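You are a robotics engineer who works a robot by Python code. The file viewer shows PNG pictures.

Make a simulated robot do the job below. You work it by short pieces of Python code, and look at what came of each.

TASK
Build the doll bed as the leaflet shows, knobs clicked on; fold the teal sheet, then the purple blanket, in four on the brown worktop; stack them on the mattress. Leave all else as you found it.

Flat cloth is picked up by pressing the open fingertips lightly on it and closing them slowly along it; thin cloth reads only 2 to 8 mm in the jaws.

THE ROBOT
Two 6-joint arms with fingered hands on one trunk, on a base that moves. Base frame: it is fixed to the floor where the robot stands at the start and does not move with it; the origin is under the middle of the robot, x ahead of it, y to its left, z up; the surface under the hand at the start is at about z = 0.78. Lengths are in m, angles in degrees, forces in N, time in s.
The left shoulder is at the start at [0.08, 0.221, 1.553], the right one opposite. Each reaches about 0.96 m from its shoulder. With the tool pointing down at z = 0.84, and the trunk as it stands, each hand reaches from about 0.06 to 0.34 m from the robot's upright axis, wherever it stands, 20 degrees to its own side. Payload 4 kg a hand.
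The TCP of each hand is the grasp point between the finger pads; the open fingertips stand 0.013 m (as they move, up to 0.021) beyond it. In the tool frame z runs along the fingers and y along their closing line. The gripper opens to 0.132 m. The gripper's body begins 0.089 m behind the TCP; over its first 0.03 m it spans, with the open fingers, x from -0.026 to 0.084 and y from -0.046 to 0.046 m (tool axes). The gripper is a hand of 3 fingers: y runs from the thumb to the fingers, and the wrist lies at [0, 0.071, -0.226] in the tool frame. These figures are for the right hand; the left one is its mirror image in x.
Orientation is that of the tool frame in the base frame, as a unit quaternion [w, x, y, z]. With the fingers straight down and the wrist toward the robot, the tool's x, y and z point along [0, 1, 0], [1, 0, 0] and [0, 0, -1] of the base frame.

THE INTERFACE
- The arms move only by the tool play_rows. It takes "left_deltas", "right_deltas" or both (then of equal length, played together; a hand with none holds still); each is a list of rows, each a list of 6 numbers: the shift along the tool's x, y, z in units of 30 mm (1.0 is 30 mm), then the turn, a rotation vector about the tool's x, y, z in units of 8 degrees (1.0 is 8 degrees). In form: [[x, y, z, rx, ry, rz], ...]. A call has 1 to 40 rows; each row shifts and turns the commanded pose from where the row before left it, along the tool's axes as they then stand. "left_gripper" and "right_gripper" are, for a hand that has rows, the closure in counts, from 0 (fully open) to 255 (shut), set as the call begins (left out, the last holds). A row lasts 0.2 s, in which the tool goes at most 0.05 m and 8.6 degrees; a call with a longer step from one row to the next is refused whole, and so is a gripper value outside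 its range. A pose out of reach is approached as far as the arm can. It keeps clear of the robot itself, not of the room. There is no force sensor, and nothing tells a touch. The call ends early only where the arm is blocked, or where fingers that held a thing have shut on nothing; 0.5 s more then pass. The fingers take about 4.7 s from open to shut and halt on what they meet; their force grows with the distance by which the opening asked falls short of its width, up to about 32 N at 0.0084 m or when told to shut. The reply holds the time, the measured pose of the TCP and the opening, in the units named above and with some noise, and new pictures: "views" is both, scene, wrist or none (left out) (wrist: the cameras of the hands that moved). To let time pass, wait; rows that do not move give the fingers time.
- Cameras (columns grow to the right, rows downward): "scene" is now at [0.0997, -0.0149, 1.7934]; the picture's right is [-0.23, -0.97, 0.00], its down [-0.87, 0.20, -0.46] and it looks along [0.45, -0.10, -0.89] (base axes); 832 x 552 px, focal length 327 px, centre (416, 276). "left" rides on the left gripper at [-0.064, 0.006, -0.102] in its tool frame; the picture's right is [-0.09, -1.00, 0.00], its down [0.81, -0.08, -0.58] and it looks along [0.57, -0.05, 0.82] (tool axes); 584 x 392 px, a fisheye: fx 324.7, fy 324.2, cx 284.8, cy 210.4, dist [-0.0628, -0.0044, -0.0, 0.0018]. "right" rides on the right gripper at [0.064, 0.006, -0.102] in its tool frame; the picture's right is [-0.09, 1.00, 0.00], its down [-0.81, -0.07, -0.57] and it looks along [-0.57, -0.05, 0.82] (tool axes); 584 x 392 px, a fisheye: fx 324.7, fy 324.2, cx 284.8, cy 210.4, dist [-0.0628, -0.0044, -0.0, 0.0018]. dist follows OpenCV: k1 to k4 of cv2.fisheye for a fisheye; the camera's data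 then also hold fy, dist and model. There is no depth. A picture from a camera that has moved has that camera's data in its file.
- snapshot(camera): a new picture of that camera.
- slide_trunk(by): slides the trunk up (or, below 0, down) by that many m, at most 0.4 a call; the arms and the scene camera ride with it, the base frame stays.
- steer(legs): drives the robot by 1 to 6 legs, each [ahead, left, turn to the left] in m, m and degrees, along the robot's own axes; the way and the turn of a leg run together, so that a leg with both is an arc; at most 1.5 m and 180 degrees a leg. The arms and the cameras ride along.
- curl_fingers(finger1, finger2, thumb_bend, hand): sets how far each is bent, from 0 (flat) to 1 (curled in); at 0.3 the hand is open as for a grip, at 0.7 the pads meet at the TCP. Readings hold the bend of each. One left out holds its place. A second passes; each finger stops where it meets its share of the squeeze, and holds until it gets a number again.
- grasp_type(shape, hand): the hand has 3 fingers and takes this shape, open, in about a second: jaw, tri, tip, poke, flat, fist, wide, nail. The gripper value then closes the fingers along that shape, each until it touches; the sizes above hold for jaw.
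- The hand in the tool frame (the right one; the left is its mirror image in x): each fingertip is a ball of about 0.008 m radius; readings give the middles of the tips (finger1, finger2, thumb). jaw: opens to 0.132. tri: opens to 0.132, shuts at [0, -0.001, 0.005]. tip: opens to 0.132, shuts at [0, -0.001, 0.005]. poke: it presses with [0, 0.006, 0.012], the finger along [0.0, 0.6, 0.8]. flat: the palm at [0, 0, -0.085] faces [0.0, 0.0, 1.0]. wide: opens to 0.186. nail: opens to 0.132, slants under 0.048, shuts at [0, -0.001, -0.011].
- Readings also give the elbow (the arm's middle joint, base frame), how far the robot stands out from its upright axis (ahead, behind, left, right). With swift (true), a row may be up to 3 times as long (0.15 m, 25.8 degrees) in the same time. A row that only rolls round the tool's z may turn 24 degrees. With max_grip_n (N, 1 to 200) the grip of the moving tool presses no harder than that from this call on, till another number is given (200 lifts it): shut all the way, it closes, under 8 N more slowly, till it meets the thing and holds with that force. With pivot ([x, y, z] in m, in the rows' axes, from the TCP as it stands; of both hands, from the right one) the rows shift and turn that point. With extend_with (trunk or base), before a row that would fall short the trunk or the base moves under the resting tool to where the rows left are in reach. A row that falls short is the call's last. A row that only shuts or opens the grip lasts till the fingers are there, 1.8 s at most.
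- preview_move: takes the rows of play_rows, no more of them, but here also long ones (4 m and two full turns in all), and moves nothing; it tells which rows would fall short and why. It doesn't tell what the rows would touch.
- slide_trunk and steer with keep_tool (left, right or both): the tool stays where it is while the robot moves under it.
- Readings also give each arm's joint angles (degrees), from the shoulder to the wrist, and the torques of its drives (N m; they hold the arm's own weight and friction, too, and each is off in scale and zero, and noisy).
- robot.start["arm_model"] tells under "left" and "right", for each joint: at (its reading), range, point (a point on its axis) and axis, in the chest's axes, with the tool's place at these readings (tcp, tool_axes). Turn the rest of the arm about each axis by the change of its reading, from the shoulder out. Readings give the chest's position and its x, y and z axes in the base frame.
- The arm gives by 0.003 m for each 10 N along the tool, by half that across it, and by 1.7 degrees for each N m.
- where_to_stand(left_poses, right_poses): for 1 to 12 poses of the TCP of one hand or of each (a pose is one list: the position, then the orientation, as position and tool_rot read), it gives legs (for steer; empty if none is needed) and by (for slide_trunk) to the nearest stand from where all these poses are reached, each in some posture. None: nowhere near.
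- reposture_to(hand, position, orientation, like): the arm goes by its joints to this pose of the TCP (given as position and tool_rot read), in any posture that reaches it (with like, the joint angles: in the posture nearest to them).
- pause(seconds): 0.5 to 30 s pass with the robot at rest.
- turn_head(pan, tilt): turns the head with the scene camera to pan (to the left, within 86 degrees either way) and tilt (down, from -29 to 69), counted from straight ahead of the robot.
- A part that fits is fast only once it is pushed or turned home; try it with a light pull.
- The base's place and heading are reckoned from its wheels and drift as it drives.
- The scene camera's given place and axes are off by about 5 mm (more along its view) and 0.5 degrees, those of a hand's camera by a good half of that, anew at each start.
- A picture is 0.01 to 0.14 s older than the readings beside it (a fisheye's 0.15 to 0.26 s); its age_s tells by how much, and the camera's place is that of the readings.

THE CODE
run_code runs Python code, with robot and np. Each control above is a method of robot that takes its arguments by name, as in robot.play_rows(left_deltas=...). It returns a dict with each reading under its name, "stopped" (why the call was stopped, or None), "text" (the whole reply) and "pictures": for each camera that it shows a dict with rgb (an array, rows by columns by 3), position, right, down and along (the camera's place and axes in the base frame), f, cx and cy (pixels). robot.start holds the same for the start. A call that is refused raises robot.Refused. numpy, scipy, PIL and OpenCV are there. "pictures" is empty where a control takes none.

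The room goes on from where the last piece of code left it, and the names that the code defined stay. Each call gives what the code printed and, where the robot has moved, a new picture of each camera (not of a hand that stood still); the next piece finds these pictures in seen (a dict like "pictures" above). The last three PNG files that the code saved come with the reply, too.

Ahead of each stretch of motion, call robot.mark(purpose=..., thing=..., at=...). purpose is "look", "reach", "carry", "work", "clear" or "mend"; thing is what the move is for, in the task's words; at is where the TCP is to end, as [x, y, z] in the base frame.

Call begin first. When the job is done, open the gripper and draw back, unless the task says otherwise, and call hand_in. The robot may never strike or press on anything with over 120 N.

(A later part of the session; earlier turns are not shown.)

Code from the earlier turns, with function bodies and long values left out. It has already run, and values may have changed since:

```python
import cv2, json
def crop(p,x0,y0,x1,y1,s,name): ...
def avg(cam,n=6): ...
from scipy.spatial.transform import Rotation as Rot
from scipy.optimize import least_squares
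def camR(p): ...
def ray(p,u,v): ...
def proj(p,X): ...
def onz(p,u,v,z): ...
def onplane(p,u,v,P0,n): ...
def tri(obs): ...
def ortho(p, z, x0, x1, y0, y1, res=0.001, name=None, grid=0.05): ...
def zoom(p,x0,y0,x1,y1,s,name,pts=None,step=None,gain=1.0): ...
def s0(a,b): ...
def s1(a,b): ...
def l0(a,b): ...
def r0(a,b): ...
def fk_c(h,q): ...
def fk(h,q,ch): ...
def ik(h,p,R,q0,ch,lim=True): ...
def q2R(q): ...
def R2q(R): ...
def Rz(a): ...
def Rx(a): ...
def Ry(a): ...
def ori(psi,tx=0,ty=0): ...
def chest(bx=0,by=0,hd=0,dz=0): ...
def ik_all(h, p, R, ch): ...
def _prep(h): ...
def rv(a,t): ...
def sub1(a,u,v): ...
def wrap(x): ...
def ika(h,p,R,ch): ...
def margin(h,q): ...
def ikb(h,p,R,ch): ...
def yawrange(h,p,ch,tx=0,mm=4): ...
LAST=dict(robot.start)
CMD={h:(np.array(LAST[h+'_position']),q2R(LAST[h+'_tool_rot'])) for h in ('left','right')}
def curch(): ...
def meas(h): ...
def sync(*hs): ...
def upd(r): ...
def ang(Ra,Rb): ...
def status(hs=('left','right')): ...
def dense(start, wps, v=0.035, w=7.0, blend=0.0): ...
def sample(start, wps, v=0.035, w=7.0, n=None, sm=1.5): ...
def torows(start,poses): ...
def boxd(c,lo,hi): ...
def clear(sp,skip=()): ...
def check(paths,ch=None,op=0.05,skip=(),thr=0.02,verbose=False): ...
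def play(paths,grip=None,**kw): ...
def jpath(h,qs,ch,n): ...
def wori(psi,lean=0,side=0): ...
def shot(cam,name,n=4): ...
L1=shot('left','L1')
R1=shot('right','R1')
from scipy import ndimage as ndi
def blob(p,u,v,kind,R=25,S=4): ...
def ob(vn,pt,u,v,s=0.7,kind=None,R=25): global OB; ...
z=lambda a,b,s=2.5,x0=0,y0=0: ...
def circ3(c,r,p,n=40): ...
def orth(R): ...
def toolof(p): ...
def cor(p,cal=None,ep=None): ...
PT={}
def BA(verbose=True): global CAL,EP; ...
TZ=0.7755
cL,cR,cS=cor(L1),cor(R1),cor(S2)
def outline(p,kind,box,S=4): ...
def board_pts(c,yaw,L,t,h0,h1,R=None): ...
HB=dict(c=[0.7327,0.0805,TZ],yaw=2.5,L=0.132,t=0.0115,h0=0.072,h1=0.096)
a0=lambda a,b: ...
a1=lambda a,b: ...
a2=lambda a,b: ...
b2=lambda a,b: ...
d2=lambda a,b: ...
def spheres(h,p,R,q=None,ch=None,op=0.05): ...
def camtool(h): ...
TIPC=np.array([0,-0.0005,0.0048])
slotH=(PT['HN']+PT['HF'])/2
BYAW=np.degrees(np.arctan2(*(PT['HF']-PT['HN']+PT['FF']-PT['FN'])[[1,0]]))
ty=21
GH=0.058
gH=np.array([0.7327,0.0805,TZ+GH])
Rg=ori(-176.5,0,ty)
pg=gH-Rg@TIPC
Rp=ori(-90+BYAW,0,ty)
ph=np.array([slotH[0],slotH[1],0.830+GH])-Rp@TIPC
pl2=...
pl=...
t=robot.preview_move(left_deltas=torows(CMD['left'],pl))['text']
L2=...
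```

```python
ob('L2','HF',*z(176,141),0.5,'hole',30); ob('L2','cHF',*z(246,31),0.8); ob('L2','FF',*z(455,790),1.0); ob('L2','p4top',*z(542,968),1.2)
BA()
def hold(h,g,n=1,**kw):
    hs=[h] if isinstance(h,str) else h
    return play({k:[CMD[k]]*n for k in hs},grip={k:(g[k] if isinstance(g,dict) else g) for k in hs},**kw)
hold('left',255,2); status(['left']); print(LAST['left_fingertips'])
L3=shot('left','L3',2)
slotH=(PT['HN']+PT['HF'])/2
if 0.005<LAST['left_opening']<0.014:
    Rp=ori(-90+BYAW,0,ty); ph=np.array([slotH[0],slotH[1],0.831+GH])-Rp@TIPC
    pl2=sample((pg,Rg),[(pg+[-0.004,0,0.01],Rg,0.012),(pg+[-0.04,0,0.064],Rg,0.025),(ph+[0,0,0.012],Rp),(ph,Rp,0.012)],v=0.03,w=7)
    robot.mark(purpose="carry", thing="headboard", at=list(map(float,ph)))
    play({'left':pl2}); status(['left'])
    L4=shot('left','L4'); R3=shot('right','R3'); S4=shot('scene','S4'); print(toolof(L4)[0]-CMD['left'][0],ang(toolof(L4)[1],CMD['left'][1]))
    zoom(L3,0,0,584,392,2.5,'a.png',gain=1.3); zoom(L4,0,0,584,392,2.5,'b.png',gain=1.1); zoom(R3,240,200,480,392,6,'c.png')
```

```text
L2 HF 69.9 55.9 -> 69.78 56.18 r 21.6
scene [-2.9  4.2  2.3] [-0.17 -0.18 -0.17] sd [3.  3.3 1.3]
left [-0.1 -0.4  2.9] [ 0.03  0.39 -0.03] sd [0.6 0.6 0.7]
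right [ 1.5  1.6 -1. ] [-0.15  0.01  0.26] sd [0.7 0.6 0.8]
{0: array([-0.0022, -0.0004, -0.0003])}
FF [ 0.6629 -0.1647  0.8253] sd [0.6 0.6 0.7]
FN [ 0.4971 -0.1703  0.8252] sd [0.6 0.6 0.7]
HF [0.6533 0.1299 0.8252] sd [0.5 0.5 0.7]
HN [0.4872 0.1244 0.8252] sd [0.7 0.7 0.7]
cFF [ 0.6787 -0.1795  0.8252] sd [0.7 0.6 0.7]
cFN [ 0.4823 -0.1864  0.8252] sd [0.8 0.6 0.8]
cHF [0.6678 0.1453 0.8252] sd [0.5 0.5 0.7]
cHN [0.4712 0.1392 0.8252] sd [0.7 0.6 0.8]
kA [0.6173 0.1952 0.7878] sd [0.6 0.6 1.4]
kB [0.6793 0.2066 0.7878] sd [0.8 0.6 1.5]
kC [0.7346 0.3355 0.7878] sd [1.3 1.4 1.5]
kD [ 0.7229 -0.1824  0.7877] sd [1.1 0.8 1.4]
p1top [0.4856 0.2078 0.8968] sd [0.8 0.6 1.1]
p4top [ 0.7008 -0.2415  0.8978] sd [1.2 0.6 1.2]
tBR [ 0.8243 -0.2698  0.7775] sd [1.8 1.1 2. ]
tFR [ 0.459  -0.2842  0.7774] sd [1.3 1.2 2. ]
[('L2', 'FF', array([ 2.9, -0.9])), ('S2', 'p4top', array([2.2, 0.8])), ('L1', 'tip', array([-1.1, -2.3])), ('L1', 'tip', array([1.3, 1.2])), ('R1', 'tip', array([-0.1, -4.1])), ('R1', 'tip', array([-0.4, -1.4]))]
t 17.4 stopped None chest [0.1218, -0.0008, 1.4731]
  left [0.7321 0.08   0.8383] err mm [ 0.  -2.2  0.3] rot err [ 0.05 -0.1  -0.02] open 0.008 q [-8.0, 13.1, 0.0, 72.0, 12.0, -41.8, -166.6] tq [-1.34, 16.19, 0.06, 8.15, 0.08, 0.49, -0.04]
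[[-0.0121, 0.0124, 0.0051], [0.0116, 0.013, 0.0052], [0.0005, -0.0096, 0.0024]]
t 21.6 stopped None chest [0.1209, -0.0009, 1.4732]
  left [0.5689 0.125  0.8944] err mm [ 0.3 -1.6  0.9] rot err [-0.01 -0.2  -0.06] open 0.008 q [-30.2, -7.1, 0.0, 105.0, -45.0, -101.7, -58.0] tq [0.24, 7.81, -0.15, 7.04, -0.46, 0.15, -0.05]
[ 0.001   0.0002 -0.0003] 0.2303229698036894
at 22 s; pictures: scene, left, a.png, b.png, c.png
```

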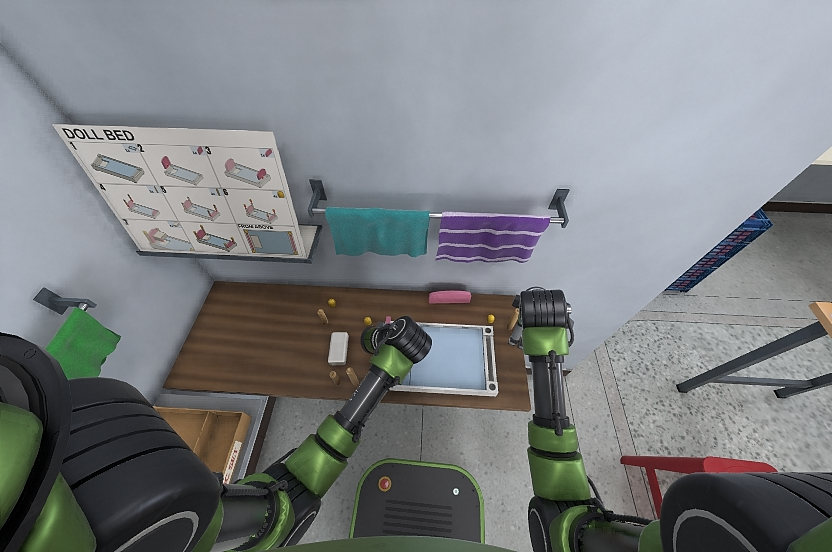

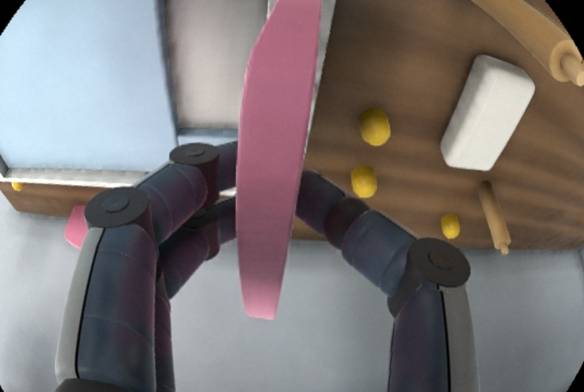

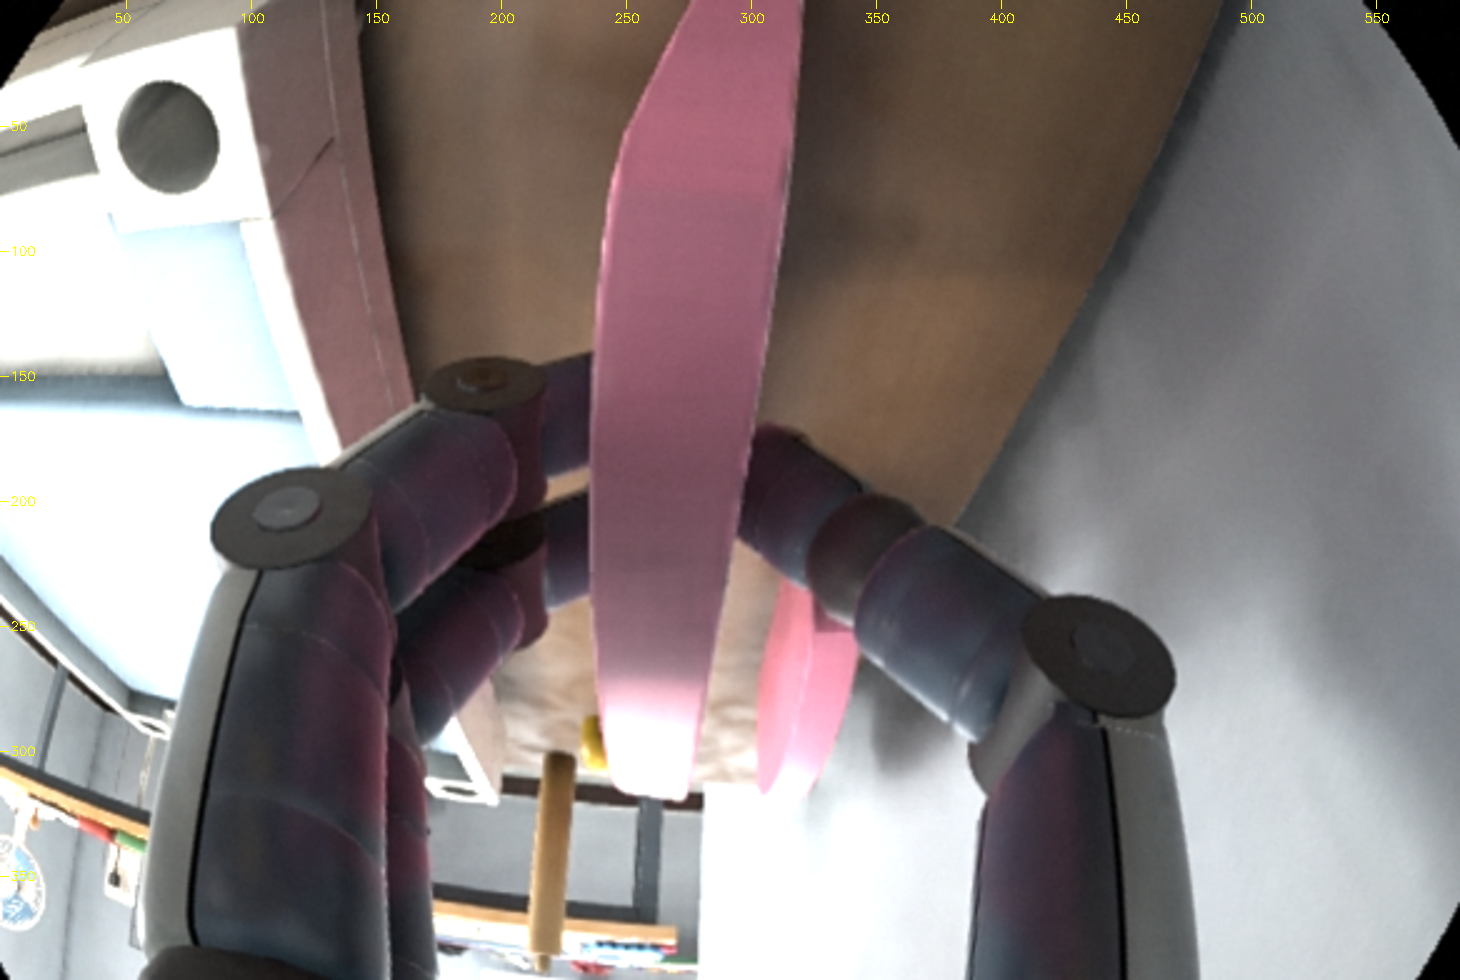

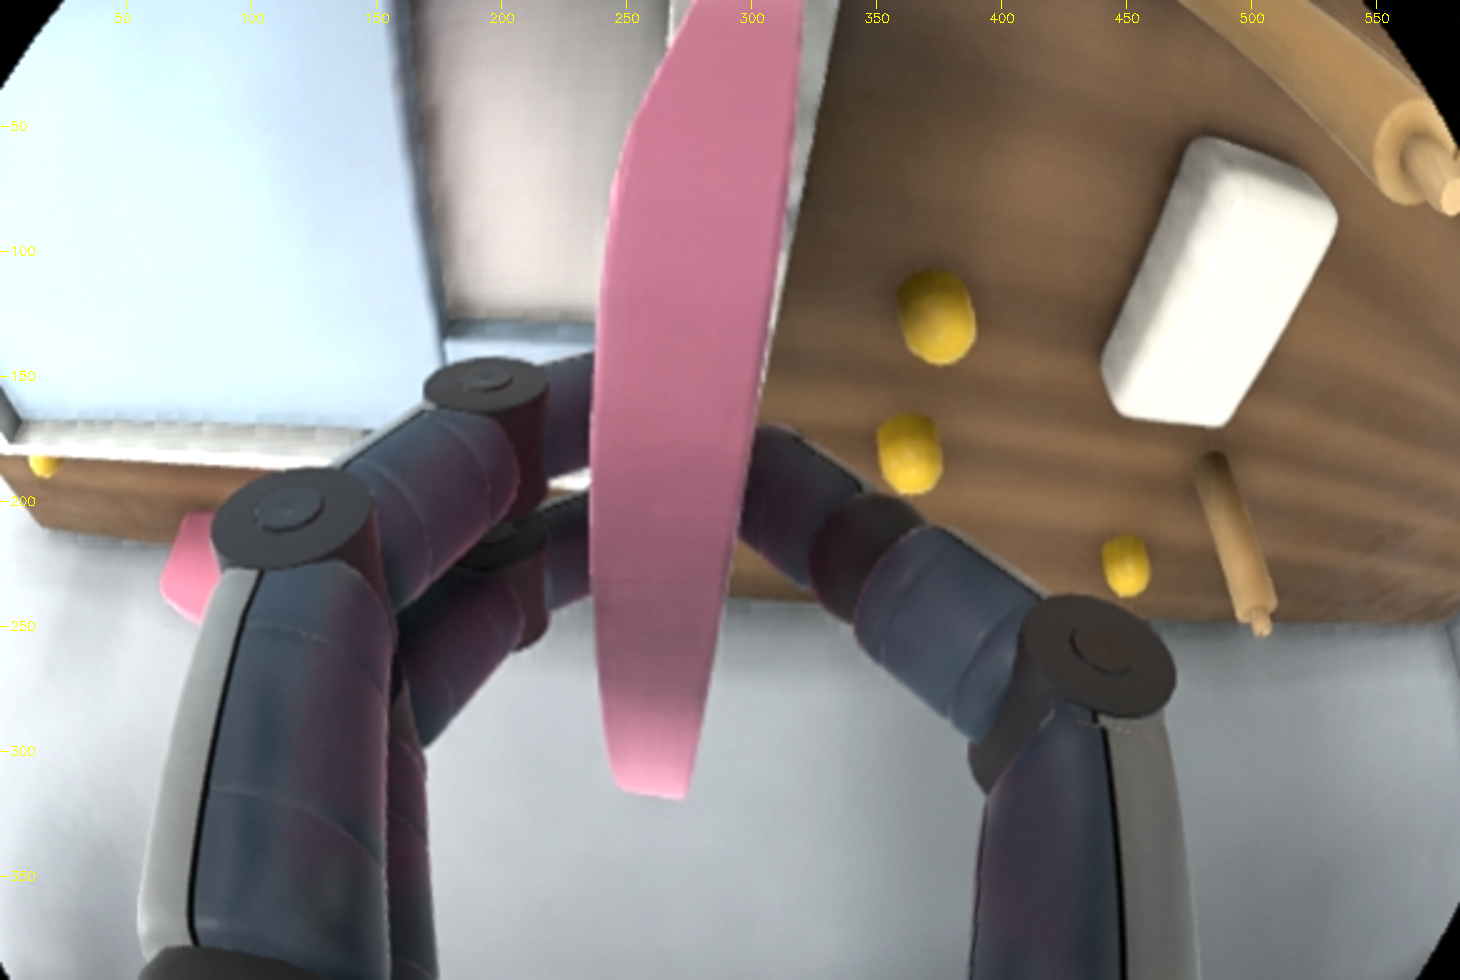

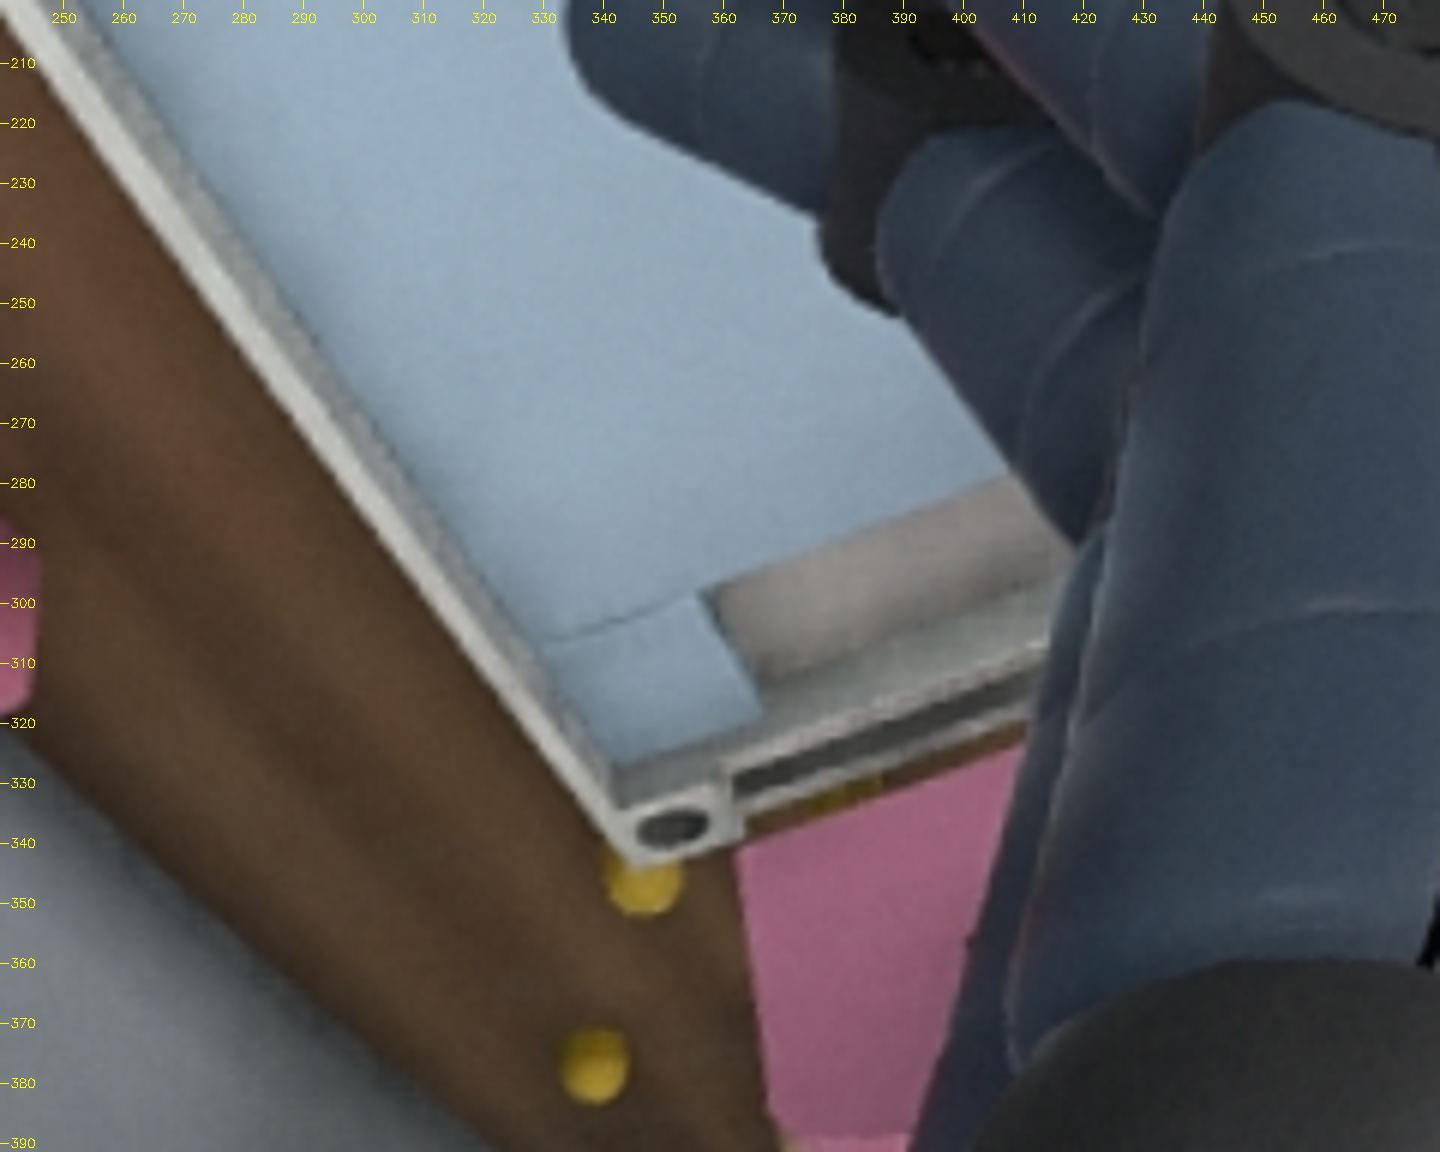

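```python
def edge_snap(p,pts,normals,half=4,chan='pink'):
    rgb=np.asarray(p['rgb'],np.float32); out=[]
    ts=np.arange(-half,half+.01,0.25)
    for q,n in zip(pts,normals):
        uv=(q[None]+ts[:,None]*n[None]).astype(np.float32)
        c=cv2.remap(rgb,uv[:,0][None],uv[:,1][None],cv2.INTER_CUBIC)[0]
        g=np.linalg.norm(ndi.gaussian_filter1d(c,2.0,axis=0,order=1,mode='nearest'),axis=1); i=g.argmax()
        w=np.clip(g-0.6*g[i],0,None); w[np.abs(np.arange(len(g))-i)>6]=0
        out.append(q+n*(w@ts)/w.sum())
    return np.array(out)
def trace(p,poly,step=8,half=4,s=2.5,x0=0,y0=0):
    poly=np.array([z(a,b,s,x0,y0) for a,b in poly]); P_=[];N=[]
    for a,b in zip(poly[:-1],poly[1:]):
        d=b-a;L=np.linalg.norm(d);d/=L
        for t in np.arange(0,L,step): P_.append(a+d*t);N.append([-d[1],d[0]])
    return edge_snap(p,np.array(P_),np.array(N),half)
def bmodel(L,t,h0,h1,b=0.5):
    s=np.sin(np.linspace(-np.pi/2,np.pi/2,25)); top=h0+(h1-h0)*np.clip(1-s**2,0,1)**b
    prof=np.vstack([np.stack([s*L/2,top],1),[[L/2,0],[-L/2,0]]])
    return np.vstack([np.stack([np.full(len(prof),d),prof[:,0],prof[:,1]],1) for d in(-t/2,t/2)])
from scipy.spatial import ConvexHull
def silres(pc,X,uv):
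    # signed distance (px) of edge rays to the hull of convex body X
    rays=np.array([ray(pc,*q) for q in uv]) if uv.shape[1]==2 else uv
    D=X-pc['position']; a=(D/np.linalg.norm(D,axis=1)[:,None]).mean(0); a/=np.linalg.norm(a); e1=np.cross(a,pc['down']);e1/=np.linalg.norm(e1);e2=np.cross(a,e1)
    Q=np.stack([D@e1,D@e2],1)/(D@a)[:,None]; eq=ConvexHull(Q).equations
    N=eq[:,0:1]*e1+eq[:,1:2]*e2+eq[:,2:3]*a; N/=np.linalg.norm(N,axis=1)[:,None]
    return (rays@N.T).max(1)*325
def rays_(pc,uv): return np.array([ray(pc,*q) for q in uv])
def fitbody(model,c,R,obs,prior,shape0=(),sprior=()):
    # obs: list of (corrected view, edge px); prior: sigmas of 3 shifts, 3 turns (body axes)
    RS=[(pc,rays_(pc,uv)) for pc,uv in obs]
    def pose(x): return c+R@x[:3],R@Rot.from_rotvec(x[3:6]).as_matrix()
    def f(x):
        cc,RR=pose(x); X=model(*(np.array(shape0)+x[6:]))@RR.T+cc
        return np.r_[np.concatenate([silres(pc,X,r_)/0.7 for pc,r_ in RS]),x/np.r_[prior,sprior]]
    s=least_squares(f,np.zeros(6+len(shape0)),loss='soft_l1',x_scale=np.r_[prior,sprior],diff_step=None)
    cc,RR=pose(s.x); sd=np.sqrt(np.diag(np.linalg.inv(s.jac.T@s.jac))); r_=f(s.x)[:-len(s.x)]*0.7
    print('rms %.2f px'%np.sqrt(np.mean(r_**2)),'sd mm',np.round(sd[:3]*1000,1),'deg',np.round(np.degrees(sd[3:6]),2))
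    return cc,RR,np.array(shape0)+s.x[6:]
TZ=0.7765
eL2=np.vstack([trace(L2,[(700,10),(684,150),(664,320),(644,520),(627,700)]),trace(L2,[(803,10),(842,165)]),trace(L2,[(843,230),(830,330),(803,470),(770,580)]),trace(L2,[(635,788),(680,790)],6,3)])
eL1=np.vstack([trace(L1,[(380,385),(205,650)],6,2,6.5,290,155),trace(L1,[(202,690),(228,940)],6,2,6.5,290,155),trace(L1,[(470,890),(560,785),(648,660)],6,2,6.5,290,155)])
eR1=np.vstack([trace(R1,[(815,470),(795,790)],6,2,8,160,230),trace(R1,[(815,880),(900,980),(1010,1085),(1110,1150)],6,2,8,160,230),trace(R1,[(1222,1110),(1207,830)],6,2,8,160,230),trace(R1,[(1180,780),(900,455)],6,2,8,160,230)])
c,R,sh=fitbody(bmodel,np.array([0.7315,0.0805,TZ]),Rz(2.5),[(cor(L2),eL2),(cor(L1),eL1),(cor(R1),eR1)],[.01,.01,.0005,1e-4,1e-4,.05],(0.133,0.0112,0.075,0.096,0.6),(.003,.002,.005,.005,.3))
print(c,Rot.from_matrix(R).as_euler('xyz',degrees=True),sh); HSH=sh
t2,R2_=toolof(L2); t4,R4=toolof(L4)
cn=t4+R4@R2_.T@(c-t2); Rn=R4@R2_.T@R
eL4=np.vstack([trace(L4,[(690,8),(634,115)]),trace(L4,[(612,200),(597,330),(590,480),(596,630),(612,760)]),trace(L4,[(800,10),(790,180),(765,370)],half=2.5),trace(L4,[(755,430),(730,590),(695,760)]),trace(L4,[(630,793),(678,798)],6,3)])
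eR3=np.vstack([trace(R3,[(750,840),(1020,745)],4,2,6,240,200),trace(R3,[(738,865),(768,1090)],4,2,6,240,200)])
for ob_ in ([(cor(L4),eL4)],[(cor(L4),eL4),(cor(R3),eR3)]):
    c4,Rb4,_=fitbody(lambda:bmodel(*HSH),cn,Rn,ob_,[.02,.003,.002,.03,.3,.1])
    print('bottom centre',c4,'tilt',Rot.from_matrix(Rz(BYAW-90+180).T@Rb4).as_euler('xyz',degrees=True),'nominal',cn)
X=bmodel(*HSH)@Rb4.T+c4
zoom(L4,150,0,420,340,3.5,'a.png',np.vstack([proj(cor(L4),X),eL4]))
```

```text
rms 0.64 px sd mm [0.1 0.3 0.6] deg [0.01 0.01 0.09]
[0.7302 0.0794 0.7806] [-0.     -0.0002  2.292 ] [0.1342 0.0117 0.0775 0.0943 0.5387]
rms 0.91 px sd mm [0.3 0.3 0.1] deg [0.23 0.17 0.11]
bottom centre [0.5703 0.1289 0.8375] tilt [-0.1145 -4.6651  0.7306] nominal [0.5721 0.1241 0.8357]
rms 0.84 px sd mm [0.3 0.2 0.1] deg [0.21 0.15 0.1 ]
bottom centre [0.5705 0.1291 0.8376] tilt [-0.1917 -4.7724  0.7974] nominal [0.5721 0.1241 0.8357]
at 22 s; pictures: a.png
```

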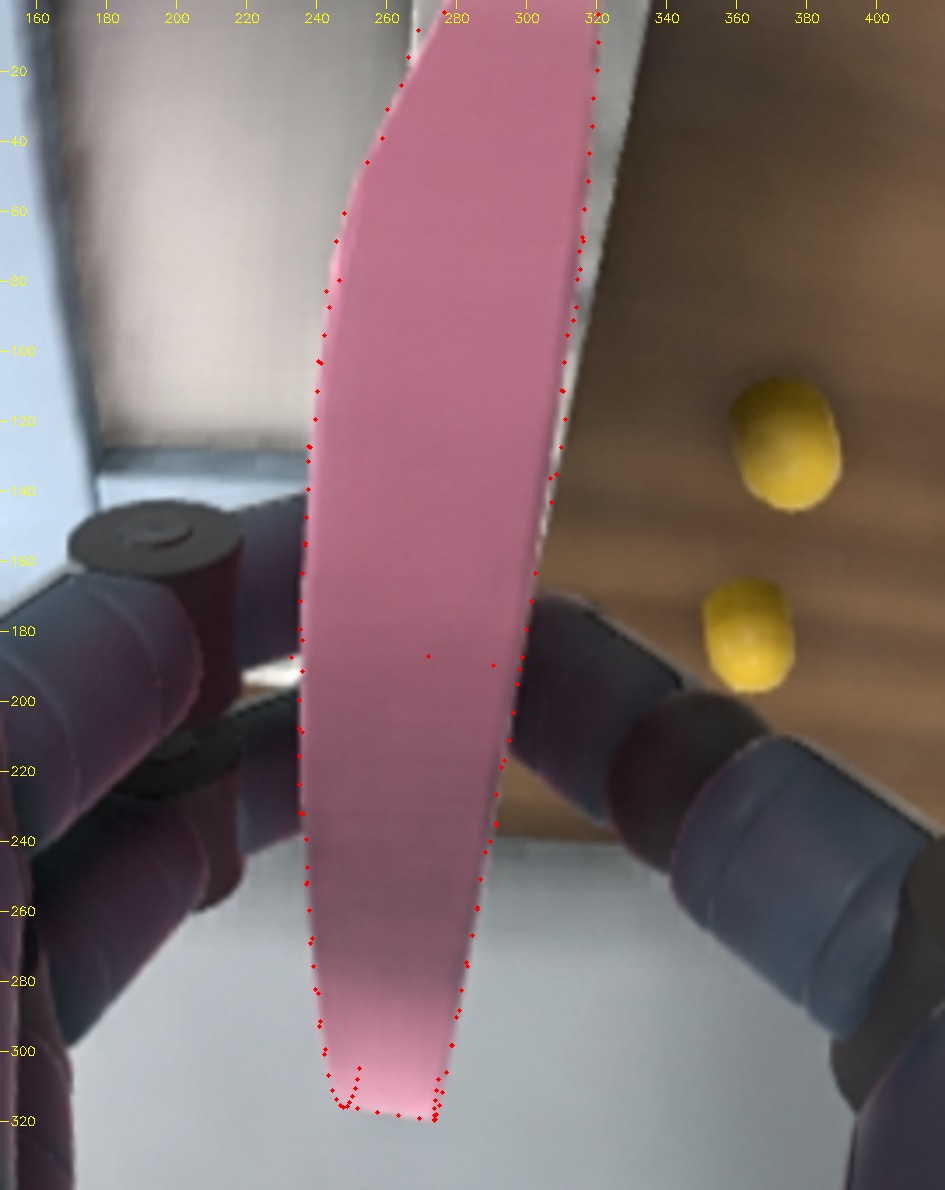

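```python
for pt,q in (('kA',z(937,316)),('kB',z(910,454)),('kC',z(1126,566))): ob('L4',pt,*q,1.0,'knob',28)
ob('L4','p1top',*z(1452,193),1.5); ob('L4','p3top',*z(1262,630),0.8); ob('L0','p3top',*z(430,668),0.8); ob('L4','tBR',*z(45,527),1.0)
ob('S4','p3top',317.8,310.5,1.0)
BA()
c4,Rb4,_=fitbody(lambda:bmodel(*HSH),cn,Rn,[(cor(L4),eL4),(cor(R3),eR3)],[.02,.003,.002,.03,.3,.1])
slotH=(PT['HN']+PT['HF'])/2; slotF=(PT['FN']+PT['FF'])/2; BYAW=np.degrees(np.arctan2(*(PT['HF']-PT['HN']+PT['FF']-PT['FN'])[[1,0]])); print(slotH,slotF,BYAW,c4)
def moveobj(h,c,R,c1,R1):
    p,Q=CMD[h]; D=R1@R.T; return (c1+D@(p-c),D@Q)
RbT=Rz(BYAW+90); tgt=moveobj('left',c4,Rb4,slotH+[0,0,0.004],RbT); print(tgt[0]-CMD['left'][0])
pl=sample(CMD['left'],[tgt],v=0.006,w=2.5); check({'left':pl},op=0.01)
play({'left':pl}); status(['left'])
L5=shot('left','L5'); R4v=shot('right','R4'); t5,R5=toolof(L5)
c5=t5+R5@R4.T@(c4-t4); Rb5=R5@R4.T@Rb4; print(c5-slotH,Rot.from_matrix(RbT.T@Rb5).as_euler('xyz',degrees=True))
X=bmodel(*HSH)@Rb5.T+c5
zoom(L5,150,0,420,340,3.5,'a.png',proj(cor(L5),X)); zoom(R4v,330,300,430,392,12,'b.png',proj(cor(R4v),X),gain=1.3)
```

```text
L4 kA 374.3 125.9 -> 374.06 125.50 r 16.6
L4 kB 363.5 181.1 -> 363.33 180.29 r 14.5
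L4 kC 449.9 225.9 -> 449.81 225.42 r 10.9
scene [-2.8  4.4  2.4] [-0.16 -0.18 -0.17] sd [3.  3.  1.3]
left [-0.1 -0.4  3. ] [ 0.05  0.38 -0.03] sd [0.6 0.6 0.6]
right [ 1.5  1.6 -0.8] [-0.14  0.01  0.26] sd [0.7 0.6 0.8]
{0: array([-0.0024, -0.0005, -0.0001])}
FF [ 0.6628 -0.1647  0.8252] sd [0.6 0.6 0.7]
FN [ 0.4971 -0.1704  0.8251] sd [0.6 0.6 0.7]
HF [0.6532 0.1298 0.8251] sd [0.4 0.5 0.7]
HN [0.4871 0.1243 0.8251] sd [0.6 0.7 0.7]
cFF [ 0.6786 -0.1795  0.8251] sd [0.7 0.6 0.7]
cFN [ 0.4822 -0.1864  0.8251] sd [0.8 0.6 0.7]
cHF [0.6677 0.1453 0.8251] sd [0.5 0.5 0.7]
cHN [0.4711 0.1392 0.8251] sd [0.7 0.6 0.7]
kA [0.6171 0.1953 0.7871] sd [0.5 0.5 1.1]
kB [0.6793 0.2067 0.787 ] sd [0.7 0.6 1.1]
kC [0.7348 0.3357 0.7872] sd [1.1 1.3 1.1]
kD [ 0.723  -0.1824  0.7871] sd [1.  0.7 1.1]
p1top [0.4854 0.2078 0.8969] sd [0.5 0.5 0.8]
p3top [0.6684 0.3443 0.8553] sd [1.3 1.9 1.5]
p4top [ 0.7008 -0.2415  0.8977] sd [1.1 0.6 1.2]
tBR [ 0.8247 -0.2697  0.7768] sd [1.7 1.1 1.7]
tFR [ 0.4588 -0.2845  0.7768] sd [1.2 1.1 1.8]
[('L2', 'FF', array([ 3. , -0.9])), ('S2', 'p4top', array([2.2, 0.8])), ('L1', 'tip', array([-0.9, -2.2])), ('L1', 'tip', array([1.5, 1.3])), ('R1', 'tip', array([-0.2, -4. ])), ('R1', 'tip', array([-0.4, -1.3]))]
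rms 0.84 px sd mm [0.3 0.2 0.1] deg [0.21 0.15 0.1 ]
[0.5701 0.1271 0.8251] [ 0.5799 -0.1675  0.8251] 1.9279217634331542 [0.5705 0.129  0.8375]
[-0.0004  0.0028 -0.0084]
left 4 rows; joint margin (np.float64(14.3), 0, array([ -29.,   -7.,    0.,  104.,  -44., -101.,  -58.])) max step 2 | near: {}
hand-hand (0.155, 0, 'wrist', 'wrist')
t 22.9 stopped None chest [0.1208, -0.0008, 1.4732]
  left [0.5675 0.127  0.8855] err mm [-0.7 -2.3  0.4] rot err [ 0.12 -0.17 -0.02] open 0.008 q [-27.3, -9.0, 0.0, 106.1, -40.6, -97.3, -58.4] tq [-0.04, 7.2, 0.53, 7.09, -0.44, 0.14, 0.03]
[-0.0012 -0.0007  0.0036] [-0.0556 -0.1335  0.0298]
at 23 s; pictures: scene, left, a.png, b.png
```

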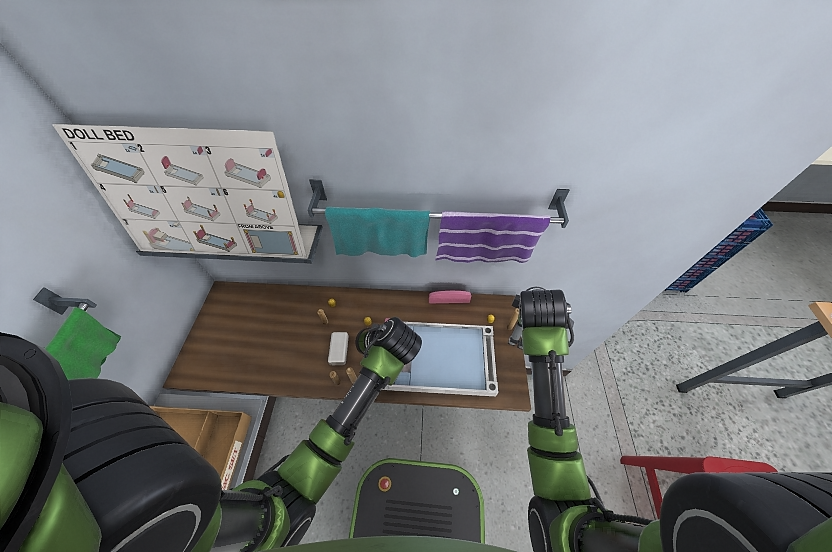

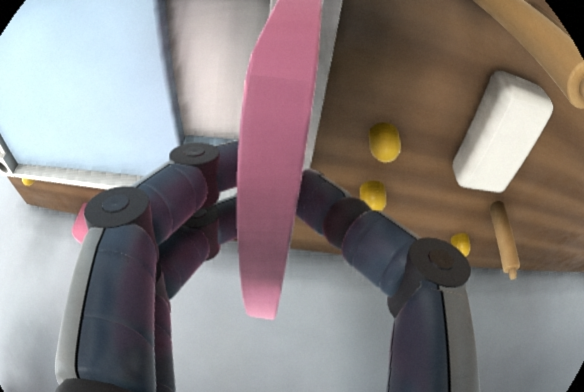

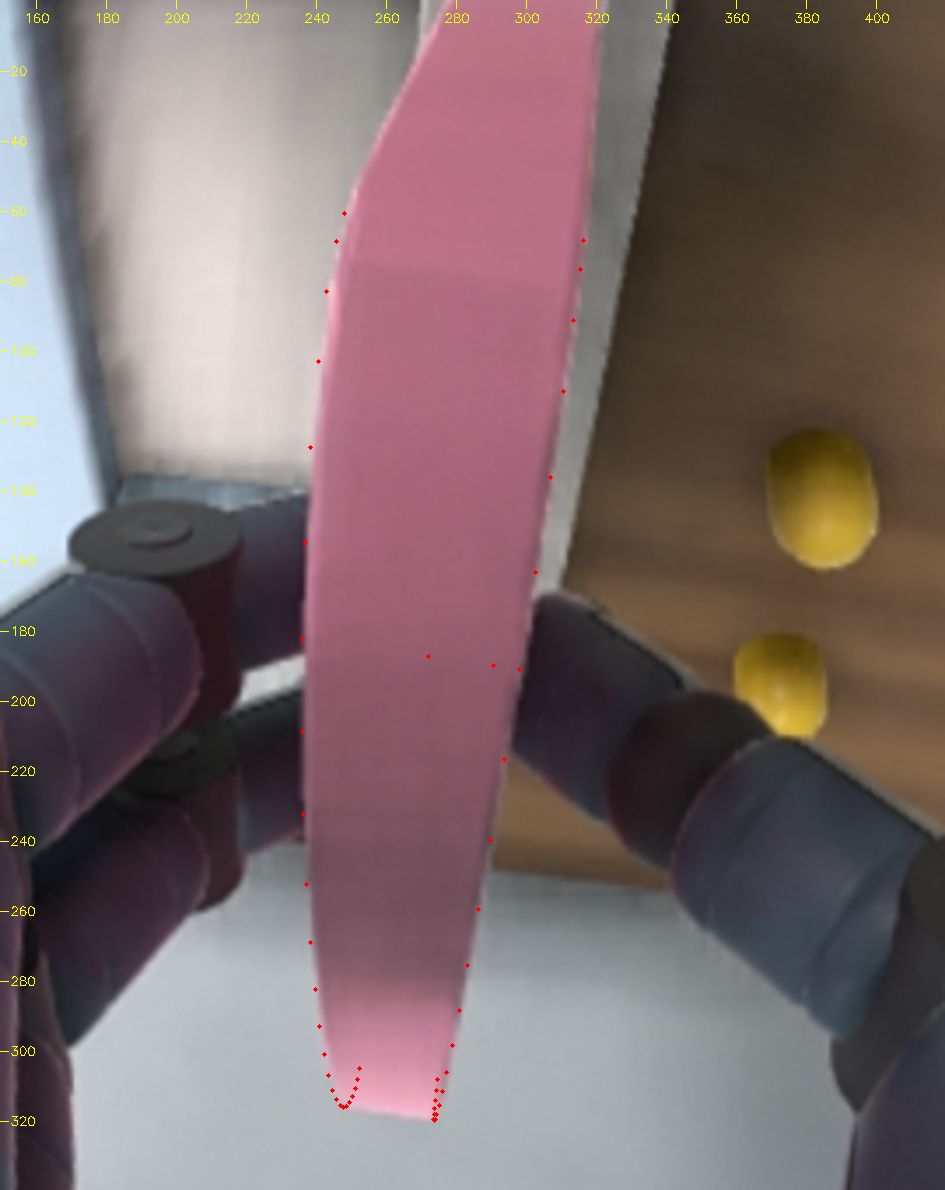

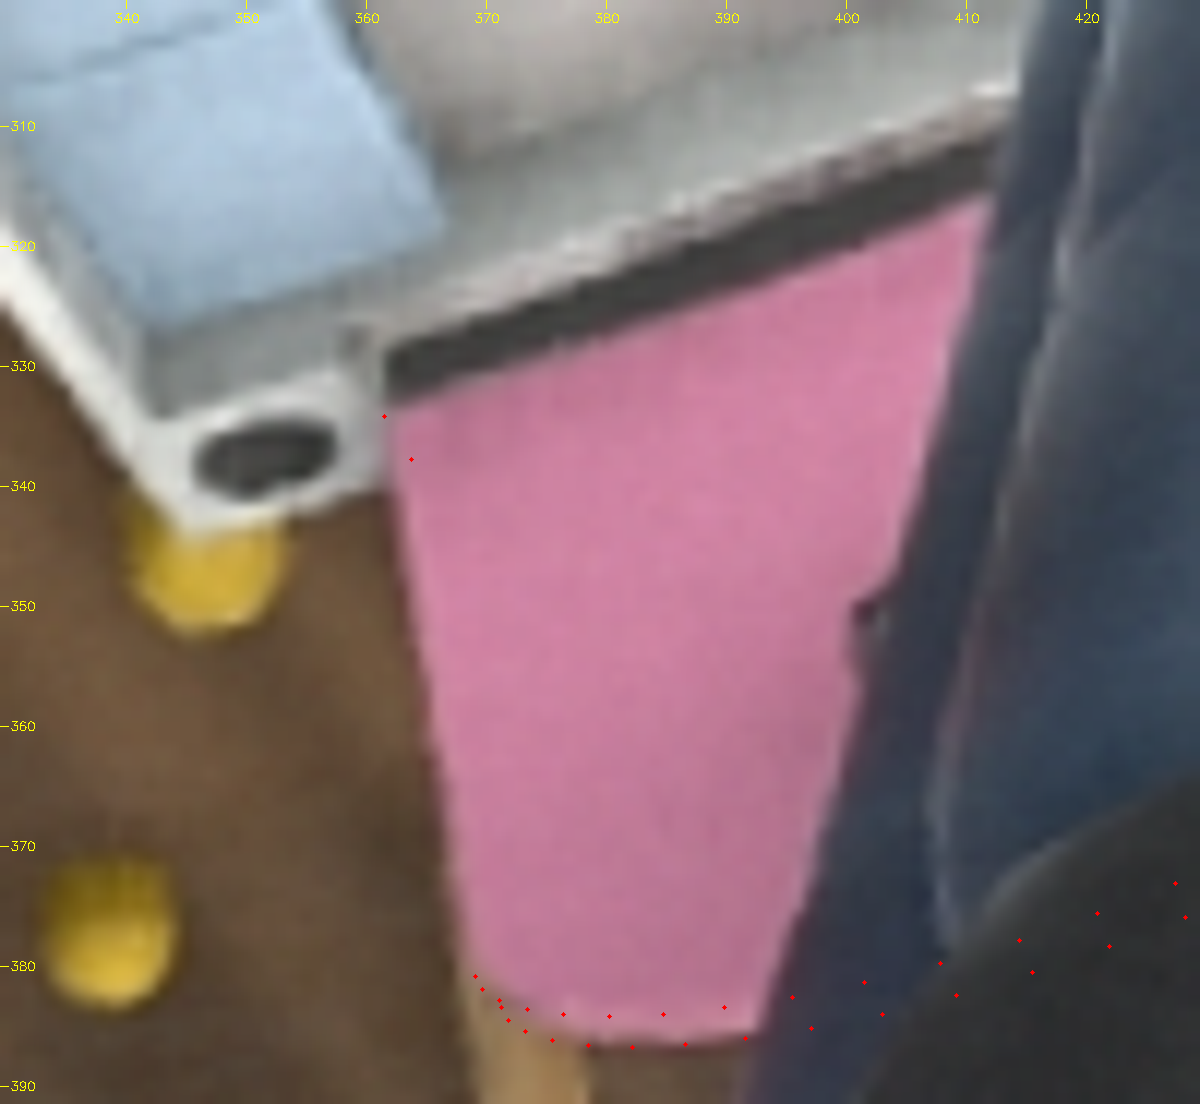

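```python
BR=Rz(BYAW)
def inb(X,c): return np.round(BR.T@(X-c)*1000,1)
cR4=cor(R4v)
print('block HF inner corners R',inb(onz(cR,358,330.5,0.8251),slotH),inb(onz(cR,362.8,339.3,0.8251),slotH))
print('L1',[inb(onz(cL,*q,0.8251),slotH) for q in [z(738,452),z(769,377),z(372,315),z(395,241)]])
print('L2',[inb(onz(cor(L2),*q,0.8251),slotH) for q in [z(121,232),z(88,72)]])
print('R1 foot',[inb(onz(cR,*q,0.8251),slotF) for q in [z(662,456),z(625,393),z(1015,301),z(986,219)]])
print('board corners',[inb(x,slotH) for x in X[[25,26,52,53]]])
print('R4 corner on face',inb(onplane(cR4,361.8,333.6,c5+Rb5[:,0]*-0.00585,Rb5[:,0]),slotH))
# slot edges at top
for zz in (0.813,0.815,0.817):
    print(zz,[inb(onz(cL,*q,zz),slotH)[1] for q in [z(405,268),z(745,395),z(388,297),z(735,423)]],[inb(onz(cR,*q,zz),slotF)[1] for q in [z(655,397),z(980,248),z(658,427),z(995,279)]])
zoom(L1,110,70,350,200,6,'a.png')
```

```text
block HF inner corners R [ 68.5 -14.3   0. ] [69.6 14.2  0. ]
L1 [array([ 68.8, -12.6,   0. ]), array([66.1, 17.6,  0. ]), array([-67.7, -11.2,   0. ]), array([-66.6,  17.1,   0. ])]
L2 [array([ 66.5, -14.7,   0. ]), array([69.3, 14.7,  0. ])]
R1 foot [array([67.7, 14.1, -0. ]), array([ 66.8, -13.5,  -0. ]), array([-67.5,  13.3,  -0. ]), array([-67.9, -18. ,  -0. ])]
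board corners [array([-68.3,  -6.5,   3.5]), array([65.9, -6.5,  3.6]), array([-68.3,   5.2,   3.5]), array([65.9,  5.3,  3.7])]
R4 corner on face [65.3 -6.5  2.7]
0.813 [np.float64(4.1), np.float64(3.3), np.float64(-8.5), np.float64(-8.3)] [np.float64(-2.6), np.float64(-4.7), np.float64(8.6), np.float64(8.2)]
0.815 [np.float64(4.9), np.float64(4.1), np.float64(-7.6), np.float64(-7.3)] [np.float64(-3.4), np.float64(-5.5), np.float64(7.7), np.float64(7.3)]
0.817 [np.float64(5.7), np.float64(5.0), np.float64(-6.7), np.float64(-6.4)] [np.float64(-4.2), np.float64(-6.2), np.float64(6.8), np.float64(6.5)]
at 23 s; pictures: a.png
```

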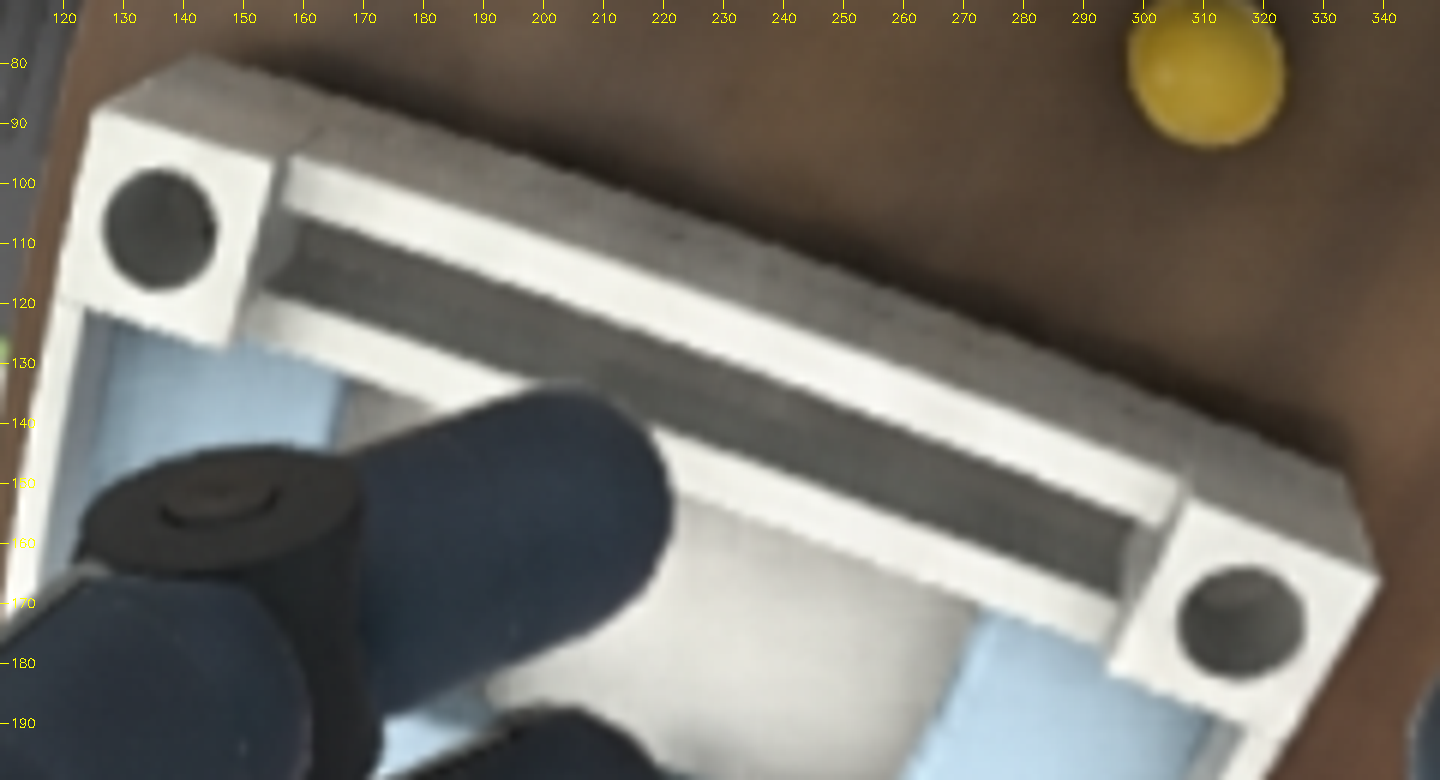

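```python
def err(h):
    t,R=camtool(h); return np.round((t-CMD[h][0])*1000,1),np.round(np.degrees(Rot.from_matrix(R@CMD[h][1].T).as_rotvec()),2)
p,Q=CMD['left']; d=BR@np.array([0.0014,0.0006,0])
print(err('left'))
robot.mark(purpose="carry", thing="headboard", at=list(map(float,p+d-[0,0,0.03])))
play({'left':sample(CMD['left'],[(p+d-[0,0,0.001],Q,0.0015),(p+d-[0,0,0.015],Q,0.004)],sm=1)}); status(['left']); print(err('left'))
L6=shot('left','L6'); R5v=shot('right','R5'); t6,R6=toolof(L6)
c6=t6+R6@R4.T@(c4-t4); Rb6=R6@R4.T@Rb4; print(inb(c6,slotH),Rot.from_matrix(RbT.T@Rb6).as_euler('xyz',degrees=True))
X=bmodel(*HSH)@Rb6.T+c6
zoom(L6,150,0,420,340,3.5,'a.png',proj(cor(L6),X)); zoom(R5v,330,300,430,392,12,'b.png',proj(cor(R5v),np.vstack([X,PT['HF']])),gain=1.3)
```

```text
(array([-0.2, -0.7, -0.7]), array([ 0.03, -0.24, -0.04]))
t 24.5 stopped None chest [0.1208, -0.0008, 1.4732]
  left [0.5692 0.128  0.8706] err mm [-0.3 -2.   0.5] rot err [ 0.1  -0.16  0.09] open 0.0082 q [-27.0, -8.8, 0.0, 103.4, -40.4, -95.3, -56.9] tq [-1.34, 8.8, -0.82, 6.53, -0.48, 0.31, 0.15]
(array([ 0.3, -0.2, -0.6]), array([ 0.04, -0.23,  0.  ]))
[  0.7   0.4 -11.3] [-0.0436 -0.1452  0.0698]
at 24 s; pictures: scene, left, a.png, b.png
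```

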